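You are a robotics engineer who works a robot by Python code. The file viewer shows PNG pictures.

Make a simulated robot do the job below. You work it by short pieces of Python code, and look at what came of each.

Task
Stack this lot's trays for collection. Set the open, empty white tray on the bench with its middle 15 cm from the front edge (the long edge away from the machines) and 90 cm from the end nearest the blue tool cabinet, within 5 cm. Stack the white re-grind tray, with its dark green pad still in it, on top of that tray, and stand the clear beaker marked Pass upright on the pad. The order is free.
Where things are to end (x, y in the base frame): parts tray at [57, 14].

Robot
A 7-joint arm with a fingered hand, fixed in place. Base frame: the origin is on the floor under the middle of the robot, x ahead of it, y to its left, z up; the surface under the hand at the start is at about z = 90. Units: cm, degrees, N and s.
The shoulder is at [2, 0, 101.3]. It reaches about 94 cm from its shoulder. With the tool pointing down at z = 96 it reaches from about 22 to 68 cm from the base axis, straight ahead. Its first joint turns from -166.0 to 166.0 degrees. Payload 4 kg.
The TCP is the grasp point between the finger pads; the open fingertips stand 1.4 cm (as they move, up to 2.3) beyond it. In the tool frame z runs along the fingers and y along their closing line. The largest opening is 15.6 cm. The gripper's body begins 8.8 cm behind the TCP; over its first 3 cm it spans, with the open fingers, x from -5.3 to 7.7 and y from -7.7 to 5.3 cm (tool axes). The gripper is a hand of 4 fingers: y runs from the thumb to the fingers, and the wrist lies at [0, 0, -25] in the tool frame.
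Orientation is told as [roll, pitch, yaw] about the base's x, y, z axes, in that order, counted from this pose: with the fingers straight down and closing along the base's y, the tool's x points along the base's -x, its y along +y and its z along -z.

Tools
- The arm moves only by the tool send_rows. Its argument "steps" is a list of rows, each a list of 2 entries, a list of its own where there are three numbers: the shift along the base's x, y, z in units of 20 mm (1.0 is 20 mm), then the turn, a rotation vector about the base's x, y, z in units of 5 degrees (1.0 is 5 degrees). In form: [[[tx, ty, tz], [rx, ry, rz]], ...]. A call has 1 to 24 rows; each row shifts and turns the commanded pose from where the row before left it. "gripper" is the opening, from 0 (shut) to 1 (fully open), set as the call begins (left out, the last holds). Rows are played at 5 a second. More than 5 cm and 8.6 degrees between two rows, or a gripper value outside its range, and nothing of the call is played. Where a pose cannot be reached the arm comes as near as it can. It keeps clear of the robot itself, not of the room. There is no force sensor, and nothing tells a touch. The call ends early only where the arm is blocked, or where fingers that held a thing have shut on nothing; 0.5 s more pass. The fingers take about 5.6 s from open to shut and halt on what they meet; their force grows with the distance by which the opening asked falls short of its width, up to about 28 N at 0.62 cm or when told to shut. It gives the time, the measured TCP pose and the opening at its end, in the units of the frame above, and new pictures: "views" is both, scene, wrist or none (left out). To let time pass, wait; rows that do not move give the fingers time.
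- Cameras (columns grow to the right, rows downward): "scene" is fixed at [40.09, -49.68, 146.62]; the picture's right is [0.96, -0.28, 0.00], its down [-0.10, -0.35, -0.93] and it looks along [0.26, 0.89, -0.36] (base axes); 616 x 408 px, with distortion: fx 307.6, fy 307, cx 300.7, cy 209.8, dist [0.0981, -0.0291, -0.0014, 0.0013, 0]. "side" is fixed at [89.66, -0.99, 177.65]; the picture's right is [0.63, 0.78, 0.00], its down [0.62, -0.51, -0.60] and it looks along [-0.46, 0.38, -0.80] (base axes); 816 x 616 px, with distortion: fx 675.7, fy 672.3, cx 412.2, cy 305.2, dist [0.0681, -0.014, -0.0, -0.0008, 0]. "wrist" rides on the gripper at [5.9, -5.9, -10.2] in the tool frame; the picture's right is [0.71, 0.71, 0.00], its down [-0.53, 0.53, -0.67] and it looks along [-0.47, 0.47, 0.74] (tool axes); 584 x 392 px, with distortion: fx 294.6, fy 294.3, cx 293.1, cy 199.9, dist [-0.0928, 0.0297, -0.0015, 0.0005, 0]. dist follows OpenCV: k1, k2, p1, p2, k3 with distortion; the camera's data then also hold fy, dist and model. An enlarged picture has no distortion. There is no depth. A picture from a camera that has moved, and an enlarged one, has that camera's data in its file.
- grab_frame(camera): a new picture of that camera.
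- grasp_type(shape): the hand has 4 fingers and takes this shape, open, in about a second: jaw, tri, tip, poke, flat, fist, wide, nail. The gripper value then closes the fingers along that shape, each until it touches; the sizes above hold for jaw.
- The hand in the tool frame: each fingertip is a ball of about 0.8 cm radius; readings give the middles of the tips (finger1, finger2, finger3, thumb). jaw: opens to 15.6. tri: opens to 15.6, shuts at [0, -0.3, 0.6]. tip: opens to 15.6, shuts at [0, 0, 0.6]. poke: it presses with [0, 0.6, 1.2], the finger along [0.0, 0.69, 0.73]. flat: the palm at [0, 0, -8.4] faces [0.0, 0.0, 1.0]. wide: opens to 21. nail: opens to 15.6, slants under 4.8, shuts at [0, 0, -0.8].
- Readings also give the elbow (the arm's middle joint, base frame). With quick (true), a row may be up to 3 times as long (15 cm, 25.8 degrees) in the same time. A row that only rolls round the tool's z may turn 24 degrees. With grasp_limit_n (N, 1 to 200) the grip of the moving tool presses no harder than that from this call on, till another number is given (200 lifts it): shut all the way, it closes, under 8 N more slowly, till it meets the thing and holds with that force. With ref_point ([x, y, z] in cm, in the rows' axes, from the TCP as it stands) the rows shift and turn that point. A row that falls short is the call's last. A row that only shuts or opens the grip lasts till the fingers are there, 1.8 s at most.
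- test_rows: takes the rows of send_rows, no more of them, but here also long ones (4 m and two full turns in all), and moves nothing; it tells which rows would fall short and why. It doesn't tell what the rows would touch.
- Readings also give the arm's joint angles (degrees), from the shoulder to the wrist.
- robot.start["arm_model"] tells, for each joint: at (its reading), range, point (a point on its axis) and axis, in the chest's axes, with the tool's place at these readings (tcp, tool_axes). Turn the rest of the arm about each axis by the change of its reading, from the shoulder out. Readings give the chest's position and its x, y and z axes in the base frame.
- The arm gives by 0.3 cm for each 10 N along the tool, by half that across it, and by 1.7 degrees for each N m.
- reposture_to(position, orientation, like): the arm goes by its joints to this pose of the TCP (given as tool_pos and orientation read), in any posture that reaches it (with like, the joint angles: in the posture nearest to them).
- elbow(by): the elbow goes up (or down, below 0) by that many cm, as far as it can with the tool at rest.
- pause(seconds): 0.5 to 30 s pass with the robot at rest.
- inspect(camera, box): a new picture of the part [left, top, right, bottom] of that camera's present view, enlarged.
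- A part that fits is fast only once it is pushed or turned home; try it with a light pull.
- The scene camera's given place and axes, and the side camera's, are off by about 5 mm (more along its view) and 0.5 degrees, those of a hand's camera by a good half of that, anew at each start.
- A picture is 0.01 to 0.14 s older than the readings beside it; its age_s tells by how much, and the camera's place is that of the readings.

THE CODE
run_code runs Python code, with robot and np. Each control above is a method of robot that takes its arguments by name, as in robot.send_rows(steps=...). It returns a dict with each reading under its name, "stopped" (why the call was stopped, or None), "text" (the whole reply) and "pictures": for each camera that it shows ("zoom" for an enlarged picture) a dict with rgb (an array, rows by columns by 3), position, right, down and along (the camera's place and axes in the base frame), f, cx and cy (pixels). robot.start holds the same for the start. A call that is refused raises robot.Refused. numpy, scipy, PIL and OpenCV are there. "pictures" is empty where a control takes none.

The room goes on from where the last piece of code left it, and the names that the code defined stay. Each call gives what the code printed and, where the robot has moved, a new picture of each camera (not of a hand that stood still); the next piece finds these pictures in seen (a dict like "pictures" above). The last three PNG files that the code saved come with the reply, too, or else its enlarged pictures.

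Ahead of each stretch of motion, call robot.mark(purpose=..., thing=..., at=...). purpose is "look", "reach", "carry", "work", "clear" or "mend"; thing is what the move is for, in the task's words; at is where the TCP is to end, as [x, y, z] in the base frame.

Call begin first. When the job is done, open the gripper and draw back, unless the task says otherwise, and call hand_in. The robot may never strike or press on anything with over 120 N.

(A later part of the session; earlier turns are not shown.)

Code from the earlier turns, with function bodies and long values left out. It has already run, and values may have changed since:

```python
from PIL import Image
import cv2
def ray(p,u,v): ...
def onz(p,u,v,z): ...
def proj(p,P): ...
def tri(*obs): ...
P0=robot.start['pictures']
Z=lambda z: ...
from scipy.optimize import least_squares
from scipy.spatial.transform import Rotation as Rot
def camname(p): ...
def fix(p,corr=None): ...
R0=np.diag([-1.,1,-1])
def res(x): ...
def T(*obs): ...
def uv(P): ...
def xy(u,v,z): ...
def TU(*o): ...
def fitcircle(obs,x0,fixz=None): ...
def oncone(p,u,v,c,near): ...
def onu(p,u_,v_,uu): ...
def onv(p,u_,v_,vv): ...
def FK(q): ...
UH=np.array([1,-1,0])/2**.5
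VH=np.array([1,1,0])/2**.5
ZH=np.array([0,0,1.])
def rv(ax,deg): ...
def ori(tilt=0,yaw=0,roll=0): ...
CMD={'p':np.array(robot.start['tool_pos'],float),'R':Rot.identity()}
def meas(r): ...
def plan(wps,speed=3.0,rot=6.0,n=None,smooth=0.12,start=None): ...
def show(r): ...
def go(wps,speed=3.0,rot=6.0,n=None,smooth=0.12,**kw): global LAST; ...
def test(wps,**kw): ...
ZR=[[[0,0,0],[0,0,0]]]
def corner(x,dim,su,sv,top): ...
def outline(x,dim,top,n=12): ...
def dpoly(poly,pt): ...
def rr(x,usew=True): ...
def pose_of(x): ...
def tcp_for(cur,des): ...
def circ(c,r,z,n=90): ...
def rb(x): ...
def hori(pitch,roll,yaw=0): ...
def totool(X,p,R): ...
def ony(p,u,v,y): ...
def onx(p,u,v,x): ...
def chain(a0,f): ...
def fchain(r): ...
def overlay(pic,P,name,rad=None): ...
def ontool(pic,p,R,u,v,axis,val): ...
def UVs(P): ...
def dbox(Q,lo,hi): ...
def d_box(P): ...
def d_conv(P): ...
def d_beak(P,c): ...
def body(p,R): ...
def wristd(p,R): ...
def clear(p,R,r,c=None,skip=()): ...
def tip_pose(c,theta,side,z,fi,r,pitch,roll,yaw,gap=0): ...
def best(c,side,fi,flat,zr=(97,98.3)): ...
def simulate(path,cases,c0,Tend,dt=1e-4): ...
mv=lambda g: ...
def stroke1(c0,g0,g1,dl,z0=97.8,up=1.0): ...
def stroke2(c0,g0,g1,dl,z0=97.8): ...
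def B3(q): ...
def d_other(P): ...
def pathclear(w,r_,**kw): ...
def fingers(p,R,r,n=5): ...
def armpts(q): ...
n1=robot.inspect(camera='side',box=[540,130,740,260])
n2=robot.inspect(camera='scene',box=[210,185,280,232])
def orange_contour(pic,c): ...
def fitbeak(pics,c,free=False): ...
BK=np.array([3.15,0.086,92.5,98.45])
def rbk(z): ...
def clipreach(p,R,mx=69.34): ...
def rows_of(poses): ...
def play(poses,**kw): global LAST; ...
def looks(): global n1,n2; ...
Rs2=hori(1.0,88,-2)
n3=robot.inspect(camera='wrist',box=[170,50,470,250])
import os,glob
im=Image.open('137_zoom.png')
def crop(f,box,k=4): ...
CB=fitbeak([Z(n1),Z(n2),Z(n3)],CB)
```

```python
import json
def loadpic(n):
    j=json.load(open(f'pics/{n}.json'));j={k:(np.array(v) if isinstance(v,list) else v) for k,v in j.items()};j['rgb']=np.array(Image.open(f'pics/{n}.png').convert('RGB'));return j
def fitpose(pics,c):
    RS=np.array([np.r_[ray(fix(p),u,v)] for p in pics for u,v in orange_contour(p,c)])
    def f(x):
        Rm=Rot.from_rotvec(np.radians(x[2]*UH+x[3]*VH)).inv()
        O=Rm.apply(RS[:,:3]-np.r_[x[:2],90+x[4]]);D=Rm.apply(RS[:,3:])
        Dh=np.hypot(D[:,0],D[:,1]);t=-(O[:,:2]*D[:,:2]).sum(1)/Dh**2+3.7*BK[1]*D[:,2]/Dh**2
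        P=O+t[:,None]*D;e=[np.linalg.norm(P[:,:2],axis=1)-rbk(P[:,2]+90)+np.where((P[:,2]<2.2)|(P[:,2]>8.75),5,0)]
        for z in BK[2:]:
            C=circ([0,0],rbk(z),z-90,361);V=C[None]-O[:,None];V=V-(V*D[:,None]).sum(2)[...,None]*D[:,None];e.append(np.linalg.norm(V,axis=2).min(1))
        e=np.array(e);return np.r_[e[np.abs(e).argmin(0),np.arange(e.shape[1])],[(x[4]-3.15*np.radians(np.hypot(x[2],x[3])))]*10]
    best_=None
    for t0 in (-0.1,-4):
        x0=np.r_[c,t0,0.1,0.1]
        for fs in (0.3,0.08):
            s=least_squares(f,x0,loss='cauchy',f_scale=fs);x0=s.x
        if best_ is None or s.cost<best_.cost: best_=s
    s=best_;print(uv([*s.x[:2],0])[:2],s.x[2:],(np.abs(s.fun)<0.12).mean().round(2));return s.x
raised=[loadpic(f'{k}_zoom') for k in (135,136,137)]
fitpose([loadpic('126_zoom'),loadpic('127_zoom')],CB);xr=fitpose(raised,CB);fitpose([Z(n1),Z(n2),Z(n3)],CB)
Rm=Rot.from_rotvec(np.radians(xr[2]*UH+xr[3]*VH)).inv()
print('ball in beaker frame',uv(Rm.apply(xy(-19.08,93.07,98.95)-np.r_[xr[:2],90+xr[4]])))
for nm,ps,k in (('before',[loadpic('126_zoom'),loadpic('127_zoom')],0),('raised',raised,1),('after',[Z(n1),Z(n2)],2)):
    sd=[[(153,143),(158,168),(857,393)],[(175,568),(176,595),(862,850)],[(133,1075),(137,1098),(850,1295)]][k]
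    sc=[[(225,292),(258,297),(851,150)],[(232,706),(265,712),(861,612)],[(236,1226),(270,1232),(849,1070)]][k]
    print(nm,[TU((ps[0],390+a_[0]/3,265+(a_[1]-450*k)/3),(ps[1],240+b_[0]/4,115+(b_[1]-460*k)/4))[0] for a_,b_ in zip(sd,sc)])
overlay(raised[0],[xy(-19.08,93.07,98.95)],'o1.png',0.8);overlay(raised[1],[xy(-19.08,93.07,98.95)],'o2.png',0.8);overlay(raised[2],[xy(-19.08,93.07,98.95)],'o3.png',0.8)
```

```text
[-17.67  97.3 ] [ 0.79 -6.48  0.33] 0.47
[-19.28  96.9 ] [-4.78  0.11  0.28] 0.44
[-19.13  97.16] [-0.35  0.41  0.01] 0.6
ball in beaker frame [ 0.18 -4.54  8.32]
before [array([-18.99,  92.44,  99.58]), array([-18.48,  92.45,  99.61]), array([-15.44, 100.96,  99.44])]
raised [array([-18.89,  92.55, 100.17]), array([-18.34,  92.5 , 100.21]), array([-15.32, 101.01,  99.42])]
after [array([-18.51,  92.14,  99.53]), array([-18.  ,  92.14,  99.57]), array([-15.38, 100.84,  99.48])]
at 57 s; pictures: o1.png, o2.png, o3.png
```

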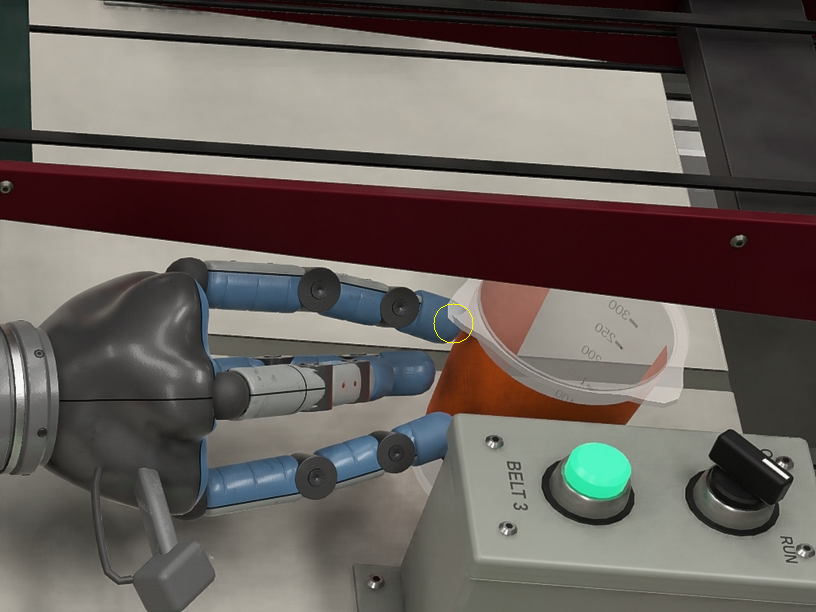

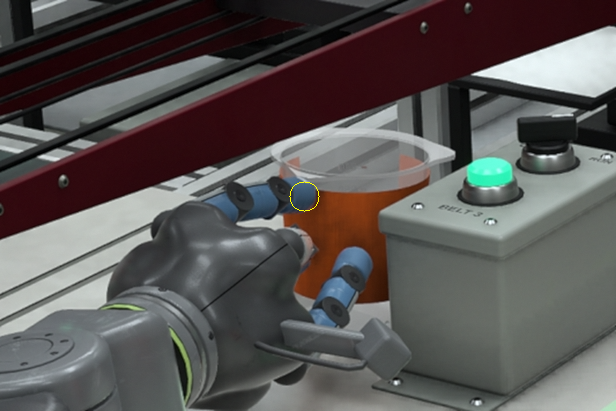

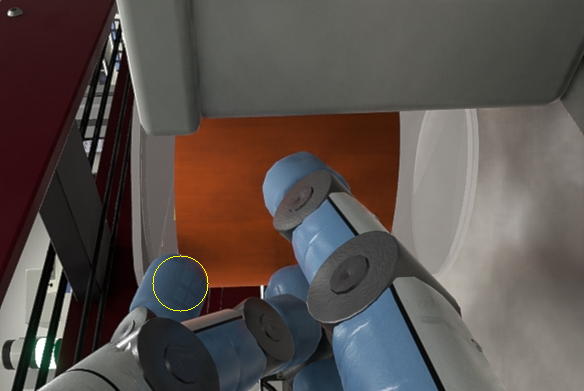

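```python
c2=np.array([-19.08,97.33]);sp2=mv(-82.3)
print([uv(onz(fix(Z(n1)),*q,99.45)) for q in [(434.3,323.3),(435.7,331)]])
Rs3=hori(-4.8,90,-3.5)
def pinchpose(rad,z=99.3,R=Rs3):
    F=fingers(np.zeros(3),R,1.3)[:,-1];lowmid=(F[0]+F[1])/2
    p=xy(*(c2+rad*sp2),0)-np.r_[lowmid[:2],0];p[2]=z-F.mean(0)[2];return p
for rad,r_ in((7.5,4),(6.2,2.3),(4.5,2.3),(4.5,1.3)):
    p=pinchpose(rad);print(uv(p),uv(p+Rs3.apply(R0@[0,0,-25.03])),{k:round(float(v),2) for k,v in clear(p,Rs3,r_,xy(*c2,0)[:2]).items()})
for back in (0,1.2):
    p=CMD['p']-VH*back+[0,0,0.15*(back>0)]
    for r_ in (4,6,8.6): print(back,r_,{k:round(float(v),2) for k,v in clear(p,Rs2,r_,xy(*c2,0)[:2]).items()})
print('rail',[onu(Z(n1),*q,-17.0) for q in [(20,221),(200,244),(400,270)]],[onu(Z(n2),*q,-17.0) for q in [(20,232),(200,172),(400,106)]])
print('rail wrist',[onu(seen['wrist'],*q,-17.0) for q in [(105,318),(155,215),(205,105)]])
```

```text
[array([-18.49,  92.17,  99.45]), array([-18.07,  92.18,  99.45])]
[-17.97  89.23  99.25] [-14.1   64.59  97.16] {'box': 1.35, 'conv': 0.04, 'bench': 1.84, 'reach': 4.19, 'beak': 3.22}
[-18.14  90.52  99.25] [-14.27  65.88  97.16] {'box': 1.57, 'conv': 0.11, 'bench': 1.84, 'reach': 2.9, 'beak': 1.61}
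[-18.37  92.2   99.25] [-14.5   67.56  97.16] {'box': 0.7, 'conv': -0.08, 'bench': 1.84, 'reach': 1.22, 'beak': 0.01}
[-18.37  92.2   99.25] [-14.5   67.56  97.16] {'box': 1.39, 'conv': -0.08, 'bench': 1.84, 'reach': 1.22, 'beak': -0.18}
0 4 {'box': 1.69, 'conv': 1.15, 'bench': 2.06, 'reach': 5.03, 'beak': 3.37}
0 6 {'box': 1.42, 'conv': 0.59, 'bench': 1.47, 'reach': 5.03, 'beak': 4.33}
0 8.6 {'box': -0.05, 'conv': -0.5, 'bench': 0.22, 'reach': 5.03, 'beak': 6.01}
1.2 4 {'box': 2.87, 'conv': 1.0, 'bench': 2.21, 'reach': 6.21, 'beak': 4.57}
1.2 6 {'box': 2.48, 'conv': 0.44, 'bench': 1.62, 'reach': 6.21, 'beak': 5.44}
1.2 8.6 {'box': 0.95, 'conv': -0.65, 'bench': 0.37, 'reach': 6.21, 'beak': 7.07}
rail [array([-17.  ,  75.28, 104.57]), array([-17.  ,  82.09, 104.05]), array([-17.  ,  89.67, 103.45])] [array([-17.  ,  71.54, 104.75]), array([-17.  ,  83.19, 103.76]), array([-17.  ,  98.72, 102.42])]
rail wrist [array([-17.  ,  83.1 , 103.86]), array([-17.  ,  87.36, 103.17]), array([-17.  ,  95.15, 102.32])]
at 57 s; pictures: none, as the robot has not moved
```

```python
Rs3=hori(-5.6,90,-3.5)
robot.mark(purpose='mend',thing='clear beaker marked Pass',at=list(map(float,pinchpose(4.5,99.3,Rs3))))
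r=go([(CMD['p']-VH*1.1+[0,0,0.2],Rs2)],n=2)
r=robot.grasp_type(shape='jaw');show(r)
tp=pinchpose(5.7,99.2,Rs3)
rows,out=plan([(tp,Rs3)],n=14)
poses=[(CMD['p'],CMD['R'])]*8+out[1:]
r=play(poses,gripper=0.18,views='both');looks()
n3=robot.inspect(camera='wrist',box=[190,100,400,240])
```

```text
t 57.7 pos [49.79 74.2  97.79] uv [-17.26  87.67  97.79] ori [-88.6, -46.9, 144.4] w 0.0 stopped None
  err [-0.1   0.14  0.07] [-0.02 -0.1  -0.  ] q [-25.8, 90.9, 86.2, 60.8, -3.3, -31.2, 142.6] elbow [29.46, 17.37, 100.57]
  tips [[2.18, 0.41, 1.47], [-0.12, 2.88, 1.48], [-2.18, 0.31, 1.55], [-0.05, 2.4, -0.63]]
t 58.6 pos [49.81 74.19 97.78] uv [-17.24  87.68  97.78] ori [-88.6, -46.9, 144.4] w 15.59 stopped None
  err [-0.08  0.13  0.06] [-0.02 -0.1  -0.  ] q [-25.8, 90.9, 86.2, 60.8, -3.3, -31.2, 142.6] elbow [29.46, 17.37, 100.57]
  tips [[8.47, 0.11, 0.66], [-0.03, 8.64, 0.66], [-8.37, -0.09, 0.66], [0.03, -8.2, 0.92]]
t 65.6 pos [51.3  77.32 99.24] uv [-18.4   90.95  99.24] ori [-97.9, -44.9, 149.6] w 2.74 stopped None
  err [-0.17  0.1   0.1 ] [0.09 0.15 0.09] q [-36.2, 94.4, 90.6, 42.4, -22.3, -26.0, 153.5] elbow [26.11, 22.19, 98.82]
  tips [[2.22, -0.04, 0.61], [0.02, 2.22, 0.57], [-2.14, -0.06, 0.6], [-0.02, -2.17, 0.53]]
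at 66 s; pictures: scene, wrist, side, 147_zoom.png, 148_zoom.png, 149_zoom.png
```

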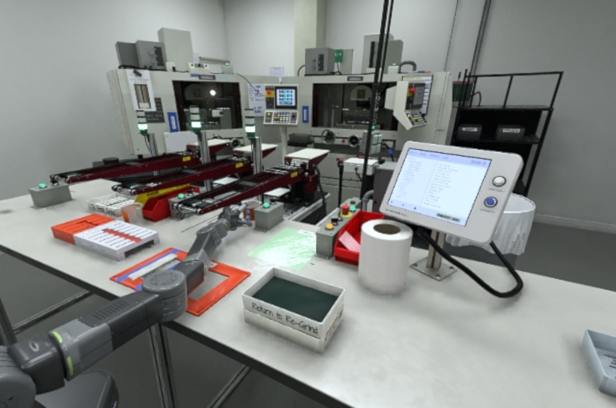

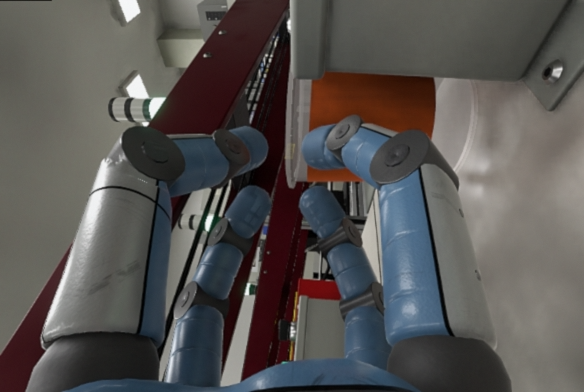

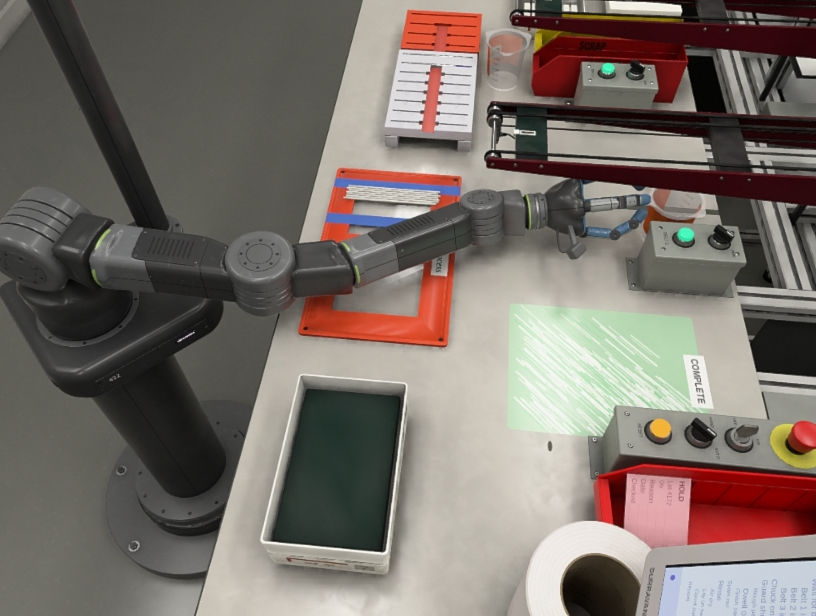

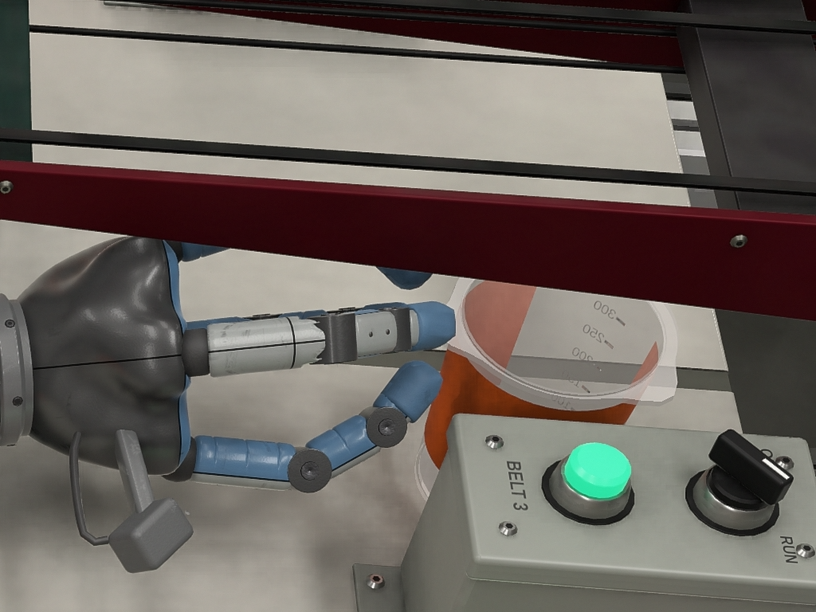

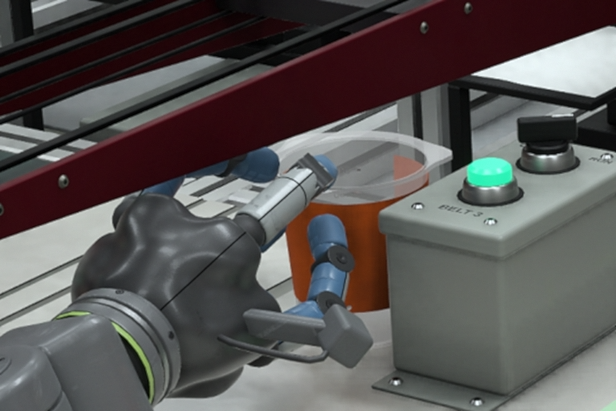

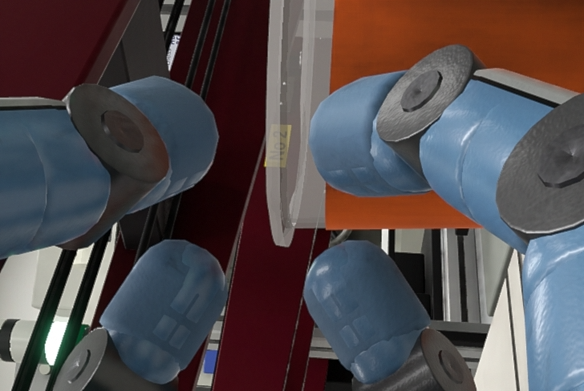

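```python
mid_=TU((Z(n1),414.5,325.5),(Z(n2),294,198.5));spt=TU((Z(n1),435,327),(Z(n2),303.2,192.3));print(mid_,spt,spt[0]-mid_[0],sep='\n')
p_,R_=meas(r);tips=np.array([p_+R_.apply(R0@t) for t in r['fingertips']]);print(uv(tips.mean(0)))
overlay(Z(n1),tips,'o1.png',0.8);overlay(Z(n2),tips,'o2.png',0.8)
im=np.clip((Z(n3)['rgb'][:,200:380].astype(float)-50)*2.5,0,255).astype(np.uint8);im=cv2.resize(im,None,fx=2.5,fy=2.5,interpolation=cv2.INTER_CUBIC)
for P in [xy(-18.5,92.15,99.35),xy(-18.0,92.15,99.35)]:
    c=(proj(fix(Z(n3)),P)[0]-[200,0])*2.5;cv2.circle(im,tuple(int(k) for k in c),4,(0,255,0),1)
Image.fromarray(im).save('o3.png')
```

```text
(array([-18.29,  91.37,  99.49]), array([51.68, 77.54, 99.49]), [0.03, 0.03])
(array([-18.27,  92.14,  99.55]), array([52.23, 78.07, 99.55]), [0.06, 0.06])
[0.02 0.77 0.06]
[-18.47  91.52  99.29]
at 66 s; pictures: o1.png, o2.png, o3.png
```

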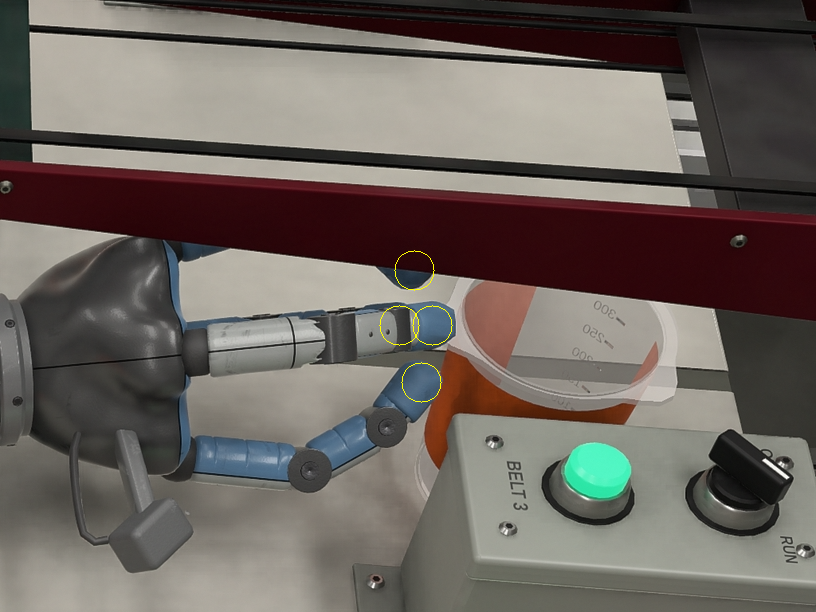

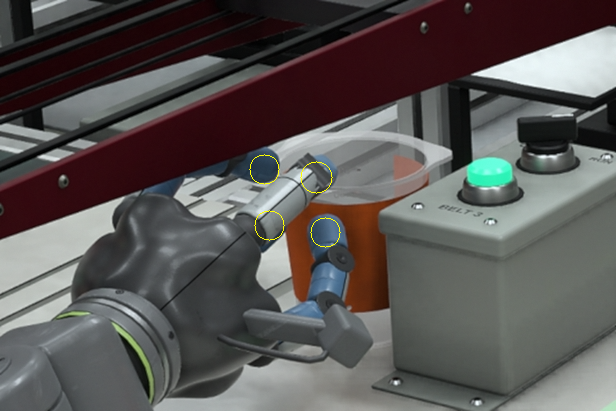

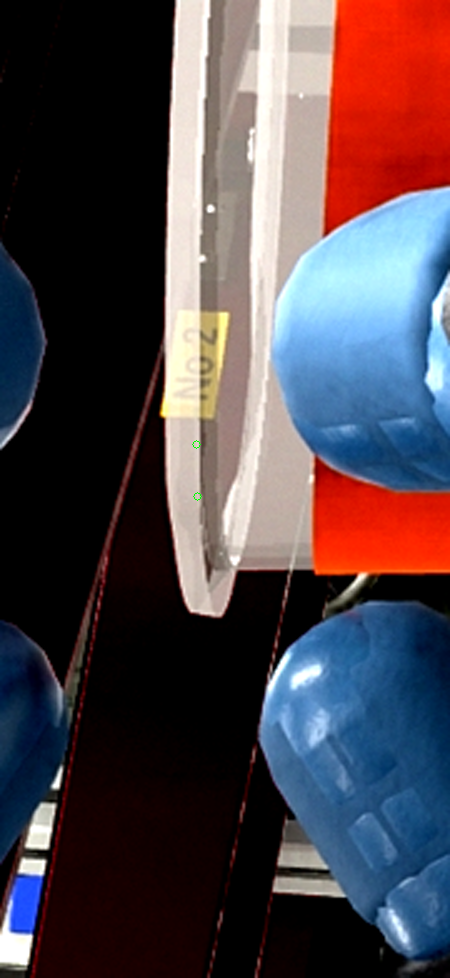

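```python
r=go([(CMD['p']+xy(-0.1,1.33,-0.03),Rs3)],n=4)
r=robot.send_rows(steps=ZR,gripper=0,grasp_limit_n=9,views='both');LAST=r;show(r);looks()
n3=robot.inspect(camera='wrist',box=[190,100,400,240])
```

```text
t 66.8 pos [52.28 78.27 99.11] uv [-18.38  92.31  99.11] ori [-97.9, -44.9, 149.6] w 2.74 stopped None
  err [-0.06  0.03 -0.  ] [0.09 0.15 0.09] q [-41.3, 94.5, 91.6, 32.4, -27.1, -21.4, 158.0] elbow [23.96, 24.21, 98.99]
  tips [[2.22, -0.04, 0.61], [0.02, 2.22, 0.57], [-2.14, -0.06, 0.6], [-0.02, -2.17, 0.53]]
t 68.7 pos [52.24 78.29 99.13] uv [-18.42  92.3   99.13] ori [-97.8, -44.9, 149.6] w 0.54 stopped None
  err [-0.1   0.05  0.02] [0.03 0.18 0.16] q [-41.4, 94.5, 91.6, 32.4, -27.0, -21.5, 157.9] elbow [23.51, 24.1, 98.72]
  tips [[1.0, 0.0, 0.61], [-0.02, 0.9, 0.63], [-0.9, -0.09, 0.6], [0.03, -0.95, 0.61]]
at 69 s; pictures: scene, wrist, side, 153_zoom.png, 154_zoom.png, 155_zoom.png
```

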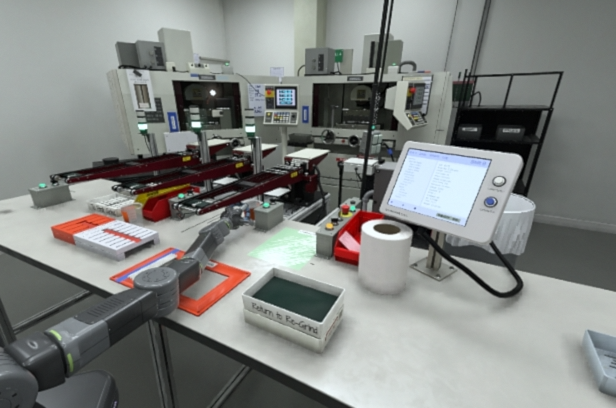

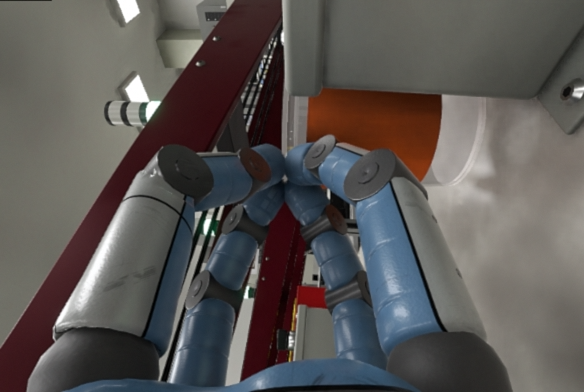

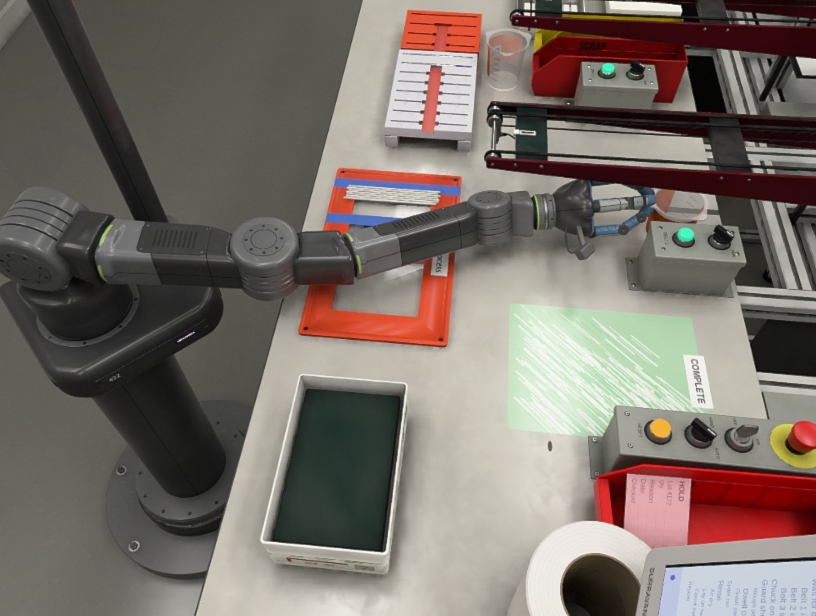

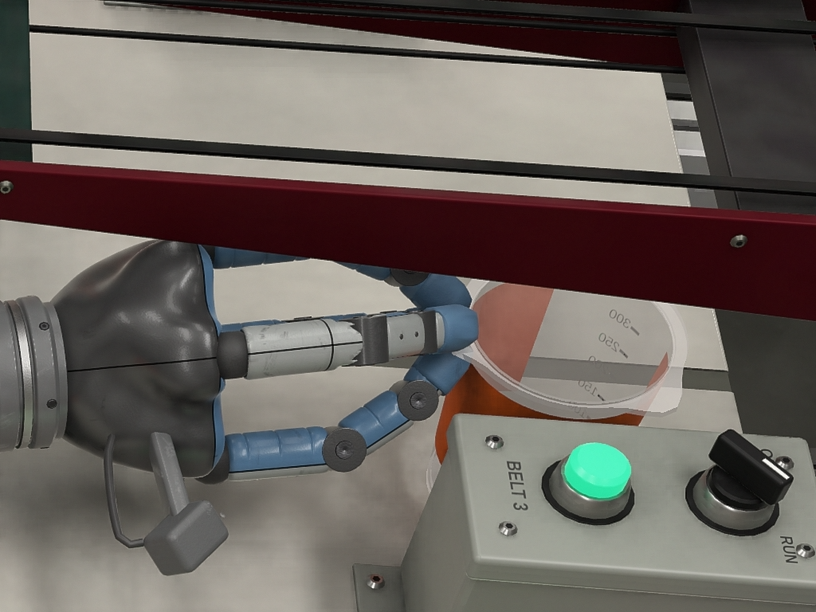

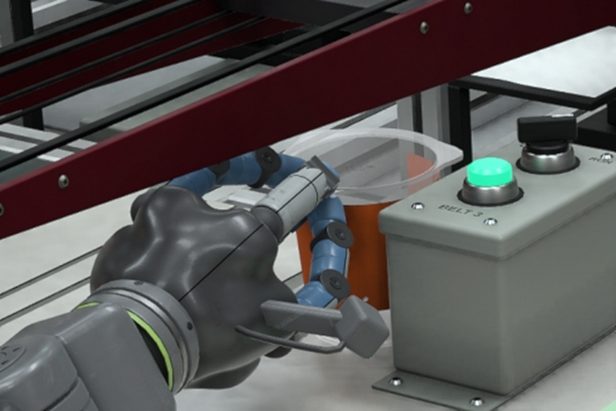

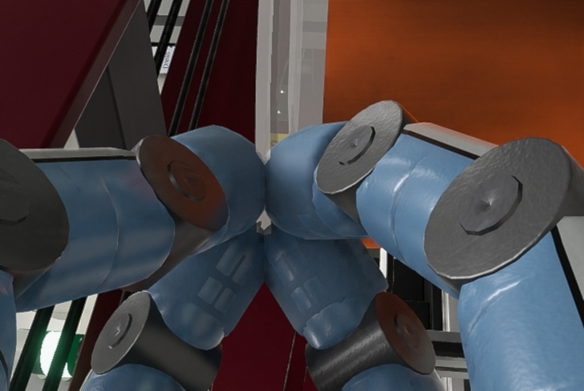

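```python
pin=[Z(n1),Z(n2),Z(n3)]
robot.mark(purpose='carry',thing='clear beaker marked Pass',at=list(map(float,CMD['p']-VH*2)))
r=go([(CMD['p']-VH*2,Rs3)],n=8,views='both');looks()
n3=robot.inspect(camera='wrist',box=[190,100,400,240])
```

```text
t 70.7 pos [50.79 76.86 99.32] uv [-18.43  90.26  99.32] ori [-97.8, -44.9, 149.6] w 0.51 stopped None
  err [-0.14  0.04  0.21] [0.03 0.18 0.16] q [-34.5, 94.5, 90.3, 46.2, -20.9, -27.9, 152.1] elbow [26.6, 21.45, 98.88]
  tips [[1.0, 0.0, 0.61], [-0.03, 0.88, 0.62], [-0.9, -0.09, 0.6], [0.03, -0.95, 0.61]]
at 71 s; pictures: scene, wrist, side, 158_zoom.png, 159_zoom.png, 160_zoom.png
```

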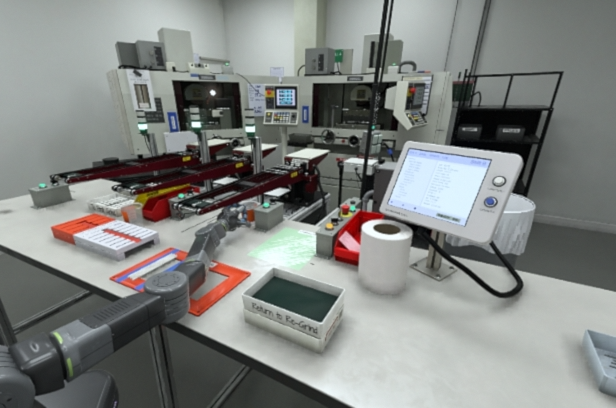

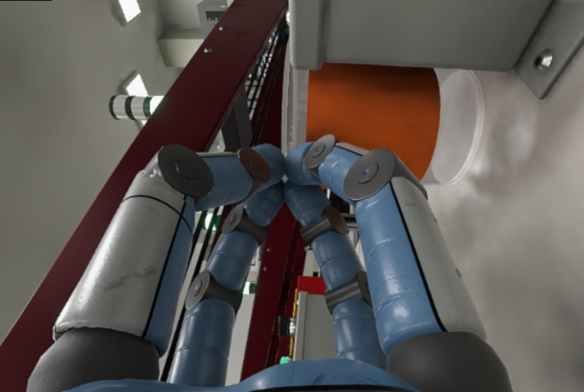

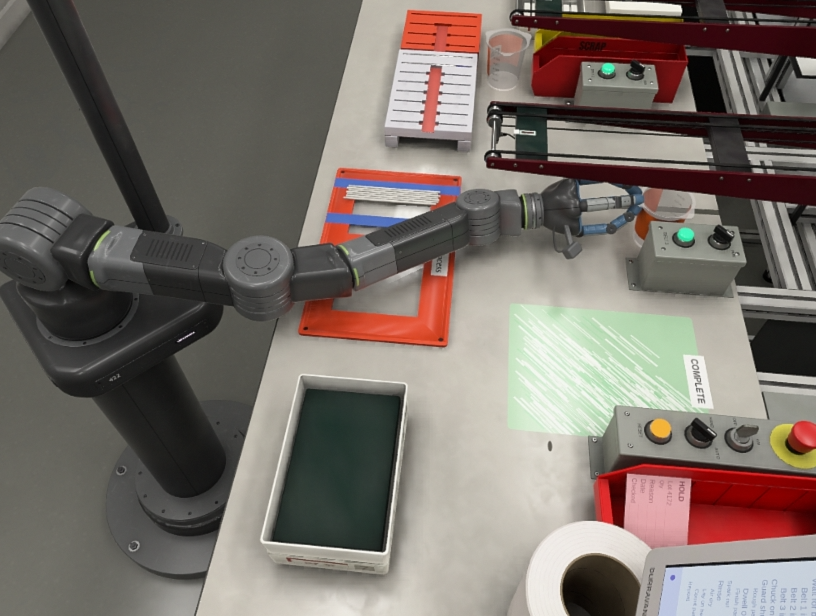

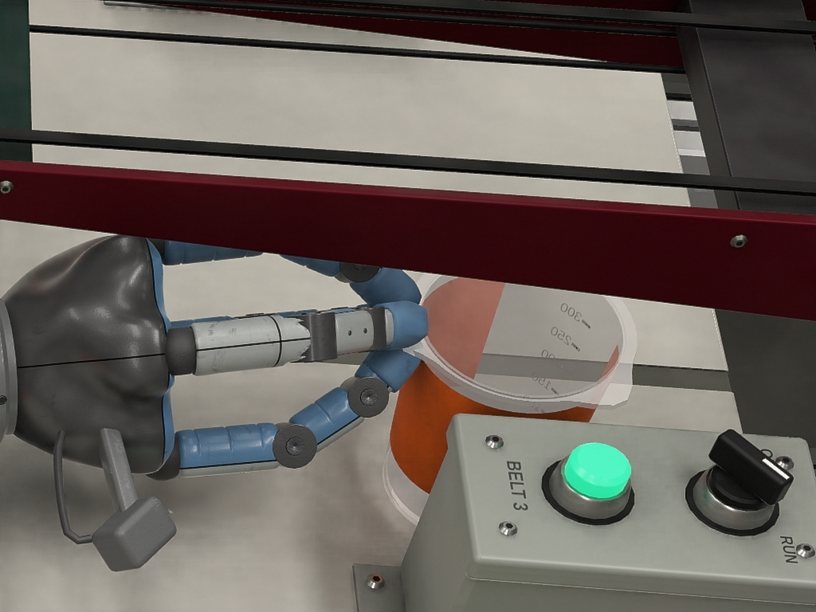

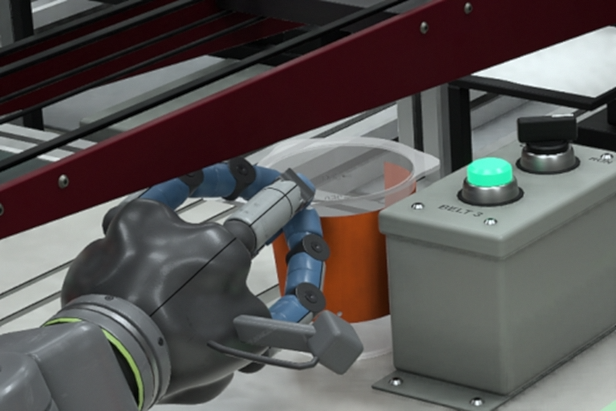

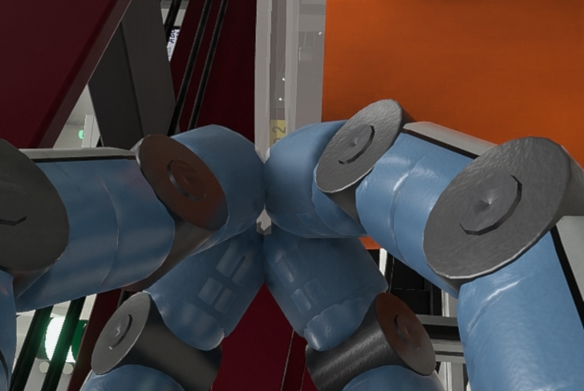

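```python
wa=r['pictures']['wrist'];wa_z=Z(robot.inspect(camera='wrist',box=[270,50,510,210]));pa=meas(r)
w=[(xy(-18.6,81.0,99.55),Rs3,1.0),(xy(-10.0,75.5,100.0),Rs3,1.3)]
pathclear(w,1.1);test(w)
robot.mark(purpose='carry',thing='clear beaker marked Pass',at=list(map(float,w[-1][0])))
r=go(w,views='both')
wb_z=Z(robot.inspect(camera='wrist',box=[270,50,510,210]))
n1=robot.inspect(camera='side',box=[450,165,650,300]);n2=robot.inspect(camera='scene',box=[205,205,290,262])
```

```text
[-0.4, -0.6, -0.6, -0.6, -0.6, -0.5, -0.5, -0.4, -0.4, -0.3, -0.3, -0.2, -0.2, -0.1, -0.1, -0.0, 0.0, 0.1, 0.1, 0.2, 0.2]
20 every row is in reach
fingertips at the last pose, as now bent (base frame): [[47.3, 60.7, 99.4], [46.2, 61.5, 99.5], [46.2, 61.3, 100.8], [47.2, 60.6, 100.8]]
t 75.1 pos [ 46.42  60.58 100.  ] uv [-10.01  75.66 100.  ] ori [-97.8, -44.9, 149.6] w 0.51 stopped None
  err [0.1  0.12 0.  ] [0.03 0.18 0.16] q [-0.3, 93.1, 87.1, 99.8, -13.4, -46.8, 143.6] elbow [34.2, 3.96, 99.46]
  tips [[1.0, 0.0, 0.61], [-0.03, 0.88, 0.62], [-0.85, -0.01, 0.6], [0.03, -0.95, 0.61]]
at 75 s; pictures: scene, wrist, side, 165_zoom.png, 166_zoom.png, 167_zoom.png
```

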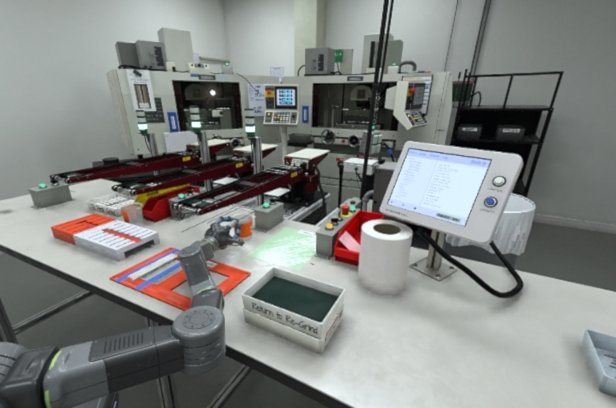

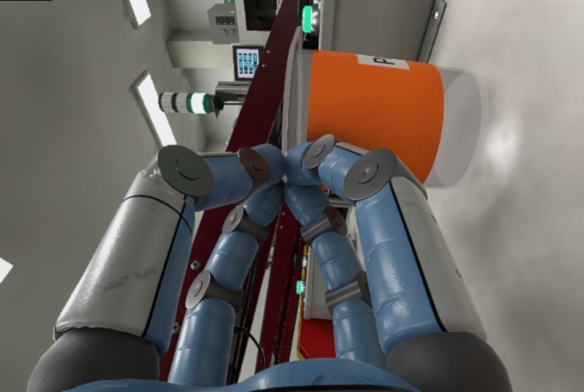

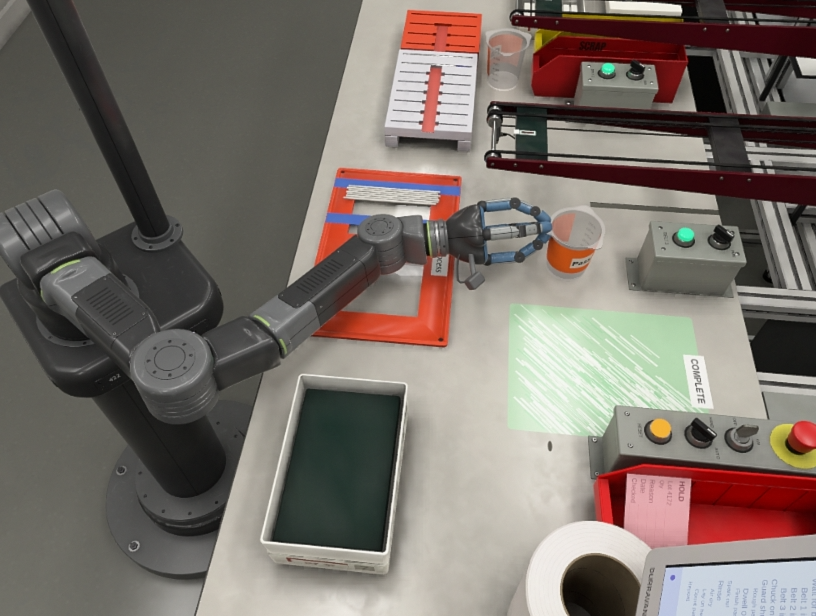

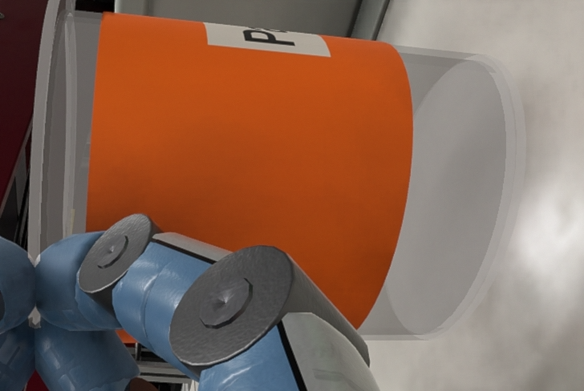

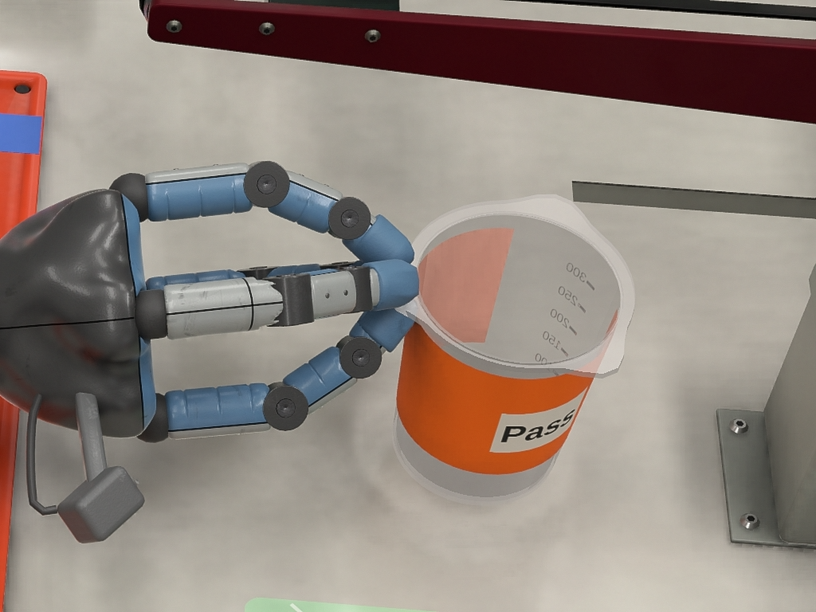

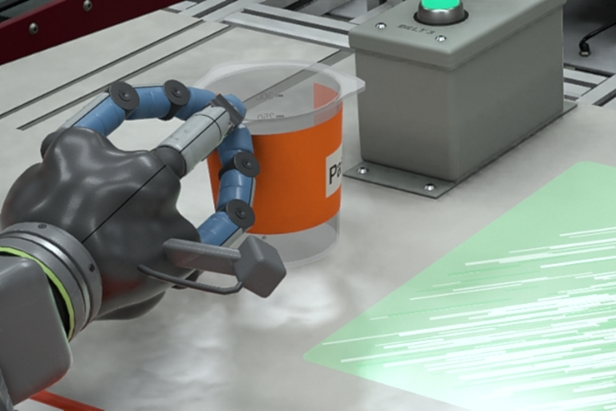

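```python
def fitpose2(pics,c,z=90.5):
    RS=np.array([np.r_[ray(fix(p),u,v)] for p in pics for u,v in orange_contour2(p)])
    def f(x):
        Rm=Rot.from_rotvec(np.radians(x[3]*UH+x[4]*VH)).inv()
        O=Rm.apply(RS[:,:3]-x[:3]);D=Rm.apply(RS[:,3:])
        Dh=np.hypot(D[:,0],D[:,1]);t=-(O[:,:2]*D[:,:2]).sum(1)/Dh**2+3.7*BK[1]*D[:,2]/Dh**2
        P=O+t[:,None]*D;e=[np.linalg.norm(P[:,:2],axis=1)-rbk(P[:,2]+90)+np.where((P[:,2]<2.2)|(P[:,2]>8.75),5,0)]
        for z_ in BK[2:]:
            C=circ([0,0],rbk(z_),z_-90,361);V=C[None]-O[:,None];V=V-(V*D[:,None]).sum(2)[...,None]*D[:,None];e.append(np.linalg.norm(V,axis=2).min(1))
        e=np.array(e);return e[np.abs(e).argmin(0),np.arange(e.shape[1])]
    x0=np.r_[c[:2],z,0.1,0.1]
    for fs in (0.4,0.15,0.06):
        s=least_squares(f,x0,loss='cauchy',f_scale=fs);x0=s.x
    print('base',uv(s.x[:3]),'tilt about u,v',s.x[3:],(np.abs(s.fun)<0.12).mean().round(2));return s.x
def orange_contour2(pic):
    im=pic['rgb'].astype(float);R_,G_,B_=im[...,0],im[...,1],im[...,2]
    m=((R_>70)&(G_/(R_+1)>0.25)&(G_/(R_+1)<0.62)&(B_/(R_+1)<0.36)&(G_>B_*1.45)).astype(np.uint8)
    m=cv2.morphologyEx(m,cv2.MORPH_OPEN,np.ones((3,3),np.uint8))
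    cs,_=cv2.findContours(m,cv2.RETR_EXTERNAL,cv2.CHAIN_APPROX_NONE)
    P=max(cs,key=cv2.contourArea)[:,0].astype(float);h,w=m.shape
    P=P[(P[:,0]>1)&(P[:,1]>1)&(P[:,0]<w-2)&(P[:,1]<h-2)]
    return P[::max(1,len(P)//80)]
xb=fitpose2([Z(n1),Z(n2),wb_z],xy(-10,81,0))
def beakpts(x):
    Rm=Rot.from_rotvec(np.radians(x[3]*UH+x[4]*VH))
    return x[:3]+Rm.apply(np.concatenate([circ([0,0],rr_,z_,25) for rr_,z_ in[(3.15,0),(rbk(92.5),2.5),(rbk(98.45),8.45),(4.35,9.45)]]))
overlay(Z(n1),beakpts(xb),'o1.png');overlay(Z(n2),beakpts(xb),'o2.png')
g=lambda im:cv2.Canny(cv2.cvtColor(im,cv2.COLOR_RGB2LAB)[...,2],20,50)
o=np.zeros_like(wb_z['rgb']);o[...,0]=g(wa_z['rgb']);o[...,1]=g(wb_z['rgb']);Image.fromarray(cv2.resize(o,None,fx=1.5,fy=1.5)).save('o3.png')
```

```text
base [-10.31  80.66  90.7 ] tilt about u,v [-0.89 -1.07] 0.65
at 75 s; pictures: o1.png, o2.png, o3.png
```

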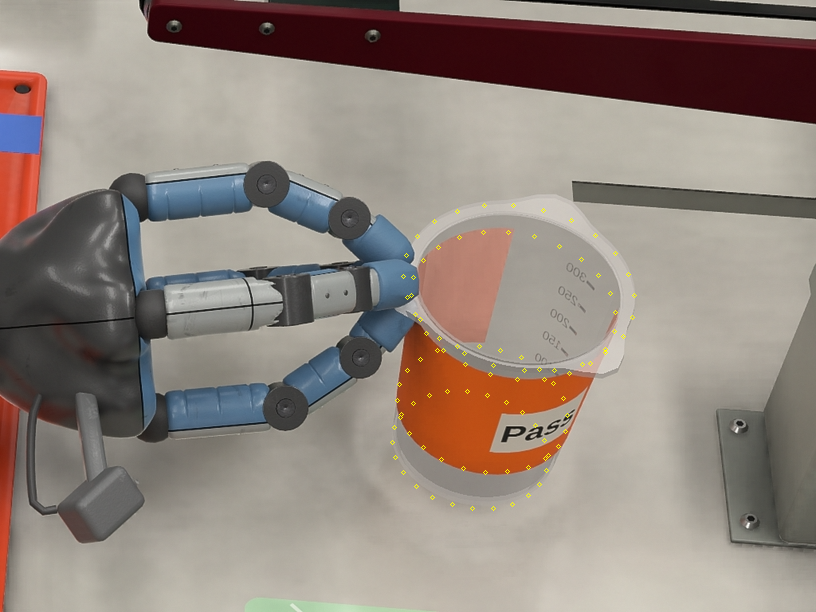

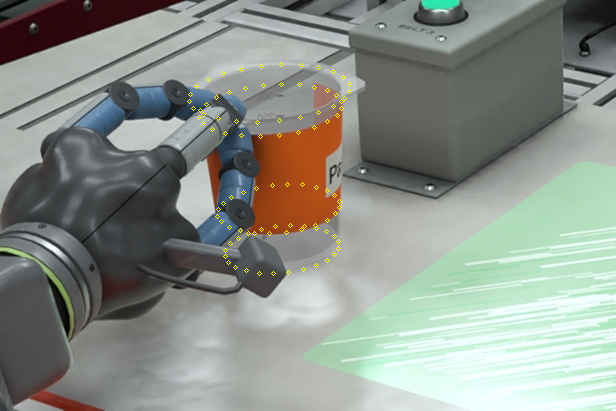

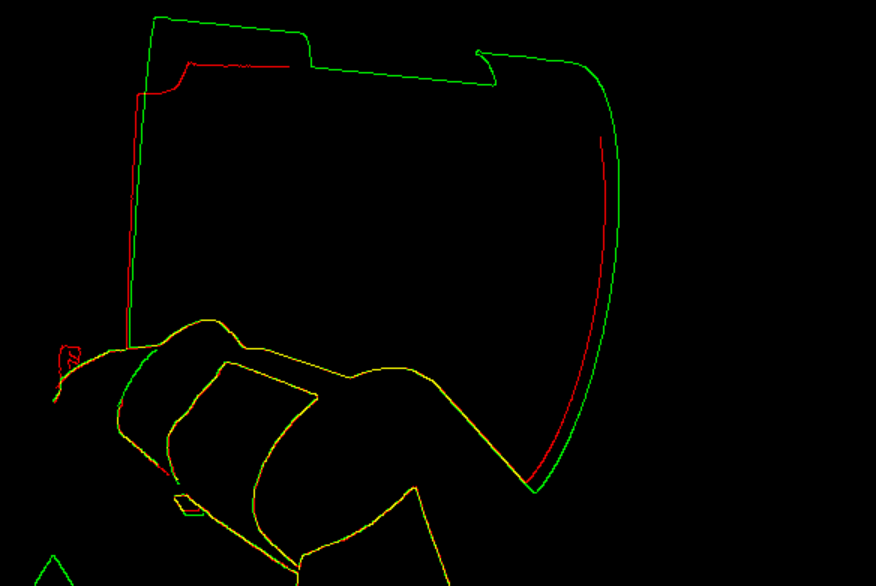

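```python
r=robot.pause(seconds=3);show(r)
wc_z=Z(robot.inspect(camera='wrist',box=[270,50,510,210]))
o=np.zeros_like(wb_z['rgb']);o[...,0]=g(wb_z['rgb']);o[...,1]=g(wc_z['rgb']);Image.fromarray(cv2.resize(o,None,fx=1.5,fy=1.5)).save('o3.png')
def edges(z):
    b_=cv2.cvtColor(z['rgb'],cv2.COLOR_RGB2LAB)[...,2].astype(float)-128
    out=[]
    for prof in [b_[60:80,70:130].mean(0),b_[130:150,380:440].mean(0)[::-1],b_[270:280,350:410].mean(0)[::-1],b_[0:45,140:170].mean(1)]:
        lo_,hi_=prof[:4].mean(),prof[-4:].mean();out.append(np.clip((prof-lo_)/(hi_-lo_)*1.6-0.3,0,1).sum())
    return np.array(out)
print(edges(wb_z),edges(wc_z))
```

```text
t 78.1 pos [ 46.44  60.58 100.01] uv [-10.    75.67 100.01] ori [-97.8, -44.9, 149.6] w 0.5 stopped None
  err [0.12 0.12 0.01] [0.03 0.18 0.16] q [-0.3, 93.2, 87.1, 99.7, -13.4, -46.8, 143.7] elbow [34.2, 3.96, 99.46]
  tips [[1.0, 0.0, 0.61], [-0.03, 0.88, 0.62], [-0.85, -0.01, 0.6], [0.03, -0.95, 0.61]]
[33.8  32.49 36.27 27.45] [33.09 32.64 36.09 27.77]
at 78 s; pictures: scene, wrist, side, o3.png
```

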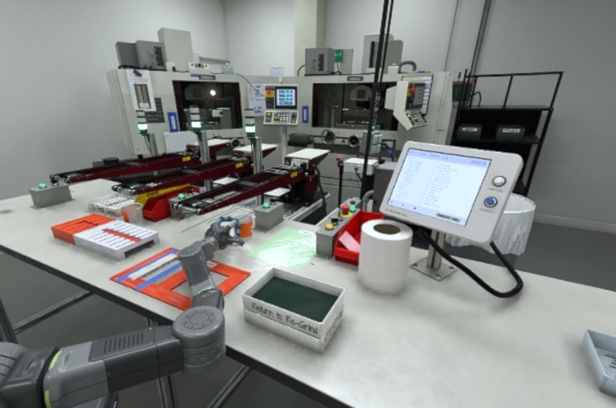

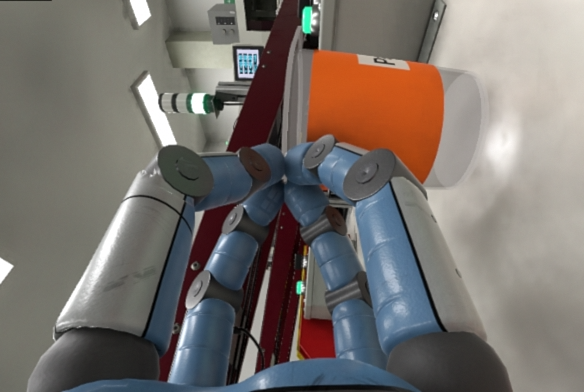

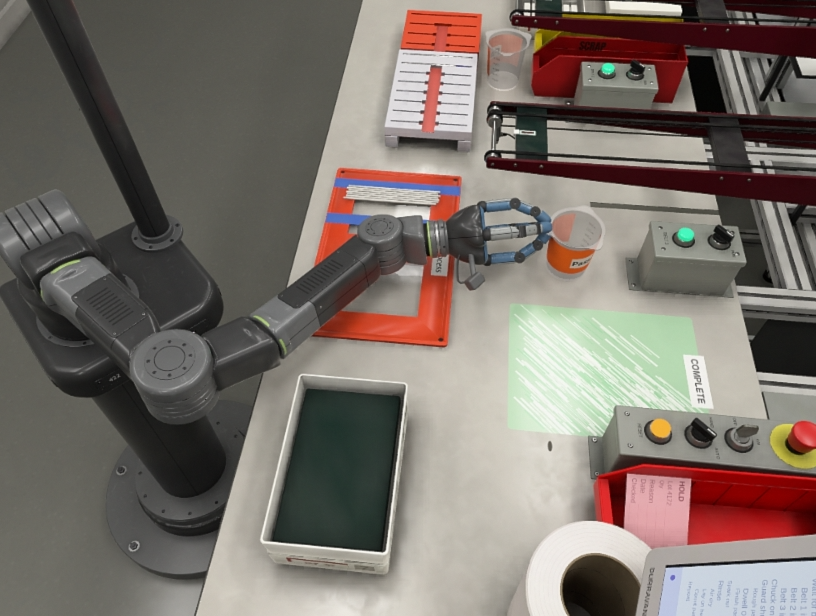

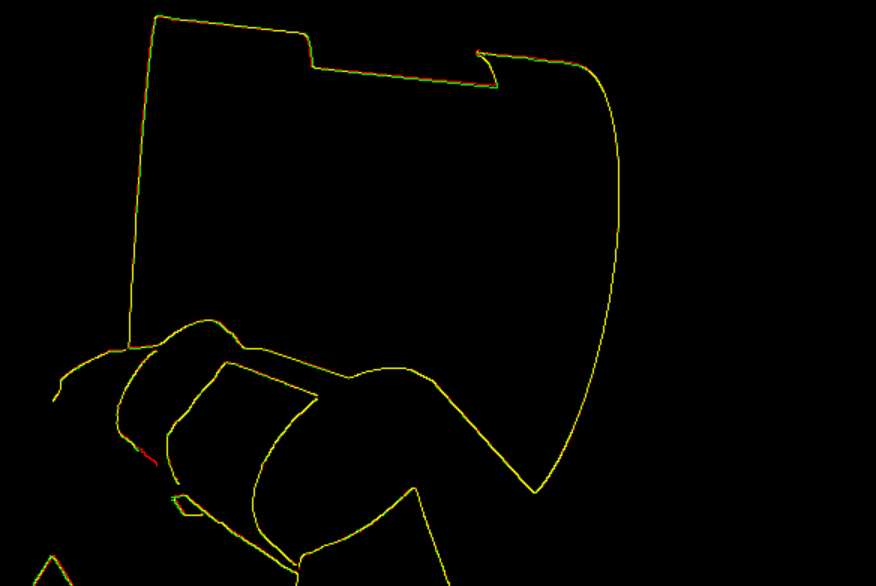

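```python
p_,R_=meas(r)
Rb=Rot.from_rotvec(np.radians(xb[3]*UH+xb[4]*VH))
dR=rv(ZH,-19)*rv(UH,0.3)*Rb.inv()
Rf=dR*CMD['R'];padz=96.8
pf=xy(30.25,50.3,padz)+dR.apply(p_-xb[:3]);print(uv(pf))
def Rmix(f): return Rot.from_rotvec(dR.as_rotvec()*f)*CMD['R']
w=[(xy(-7,73,105.5),Rmix(0.05),1.5),(xy(9,60.5,110.6),Rmix(0.45),2.2),(pf+[0,0,4.3],Rf,2.2),(pf+[0,0,1.0],Rf,0.9)]
rows,out=plan(w);print(len(rows))
q=np.array(r['joint angles'],float)
def ikstep(q,p,R):
    for _ in range(6):
        P,M,_j=FK(q);e=np.r_[p-P,20*Rot.from_matrix(R.as_matrix()@R0@M.T).as_rotvec()];J=np.zeros((6,7))
        for i in range(7):
            q2=q.copy();q2[i]+=0.01;P2,M2,_j=FK(q2);J[:,i]=np.r_[P2-P,20*Rot.from_matrix(M2@M.T).as_rotvec()]/0.01
        q=q+np.linalg.pinv(J)@e
    return q
for p,R in out[::3]+[out[-1]]:
    q=ikstep(q,p,R);h_,f_=armpts(q);bb=p+(R*CMD['R'].inv()).apply(beakpts(xb)-p_)
    print(q.round(0),uv(FK(q)[2][3]),'arm',round(min(d_other(h_).min(),d_other(f_).min()),1),'hand',round(min(d_other(body(p,R)).min(),d_other(fingers(p,R,1.1)).min()-1),1),'beaker',round(d_other(bb).min(),1))
print(robot.test_rows(steps=rows_of([(x[0],x[1]) for x in w]+[(pf,Rf)]))['text'])
print(proj(fix(P0['side']),[xy(29,-15,0),xy(29,-15,50),xy(29,-15,100)]))
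```

```text
[ 29.02  45.25 106.  ]
32
[ -0.  93.  87. 100. -14. -47. 144.] [21.66 27.11 99.32] arm 0.7 hand 0.2 beaker 0.6
[  3.  91.  88. 103. -10. -48. 142.] [ 22.95  26.12 100.91] arm 3.2 hand 2.6 beaker 3.0
[  8.  87.  91. 108.  -5. -48. 141.] [ 25.07  24.04 103.07] arm 4.8 hand 5.7 beaker 6.0
[ 17.  85.  93. 117.  -2. -50. 140.] [ 28.4   19.79 104.23] arm 6.5 hand 7.3 beaker 7.9
[ 28.  84.  95. 124.   1. -49. 140.] [ 31.13  14.67 105.22] arm 8.3 hand 8.8 beaker 8.7
[ 38.  83.  98. 130.   4. -47. 139.] [ 32.98   8.89 106.01] arm 9.7 hand 7.7 beaker 9.1
[ 49.  83. 100. 135.   4. -44. 139.] [ 33.88   2.66 105.66] arm 9.8 hand 6.5 beaker 4.2
[ 61.  85. 101. 138.   5. -38. 139.] [ 33.59  -3.71 104.86] arm 11.7 hand 4.8 beaker 2.0
[ 71.  87. 101. 140.   5. -32. 138.] [ 32.12  -9.73 103.99] arm 14.8 hand 5.1 beaker 2.0
[ 81.  88. 101. 140.   5. -25. 138.] [ 30.02 -14.5  103.03] arm 16.5 hand 6.5 beaker 1.7
[ 82.  92.  97. 141.   1. -24. 137.] [ 29.63 -15.25 100.72] arm 15.2 hand 4.4 beaker -0.5
[ 82.  93.  96. 141.  -0. -24. 136.] [ 29.6  -15.25  99.81] arm 14.5 hand 3.5 beaker -1.4
every row is in reach
fingertips at the last pose, as now bent (base frame): [[53.4, 11.4, 105.4], [52.7, 12.5, 105.5], [52.6, 12.4, 106.8], [53.3, 11.3, 106.8]]
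[[ 108.56  596.84]
 [  11.44  529.26]
 [-181.12  399.02]]
at 78 s; pictures: scene, wrist, side
```

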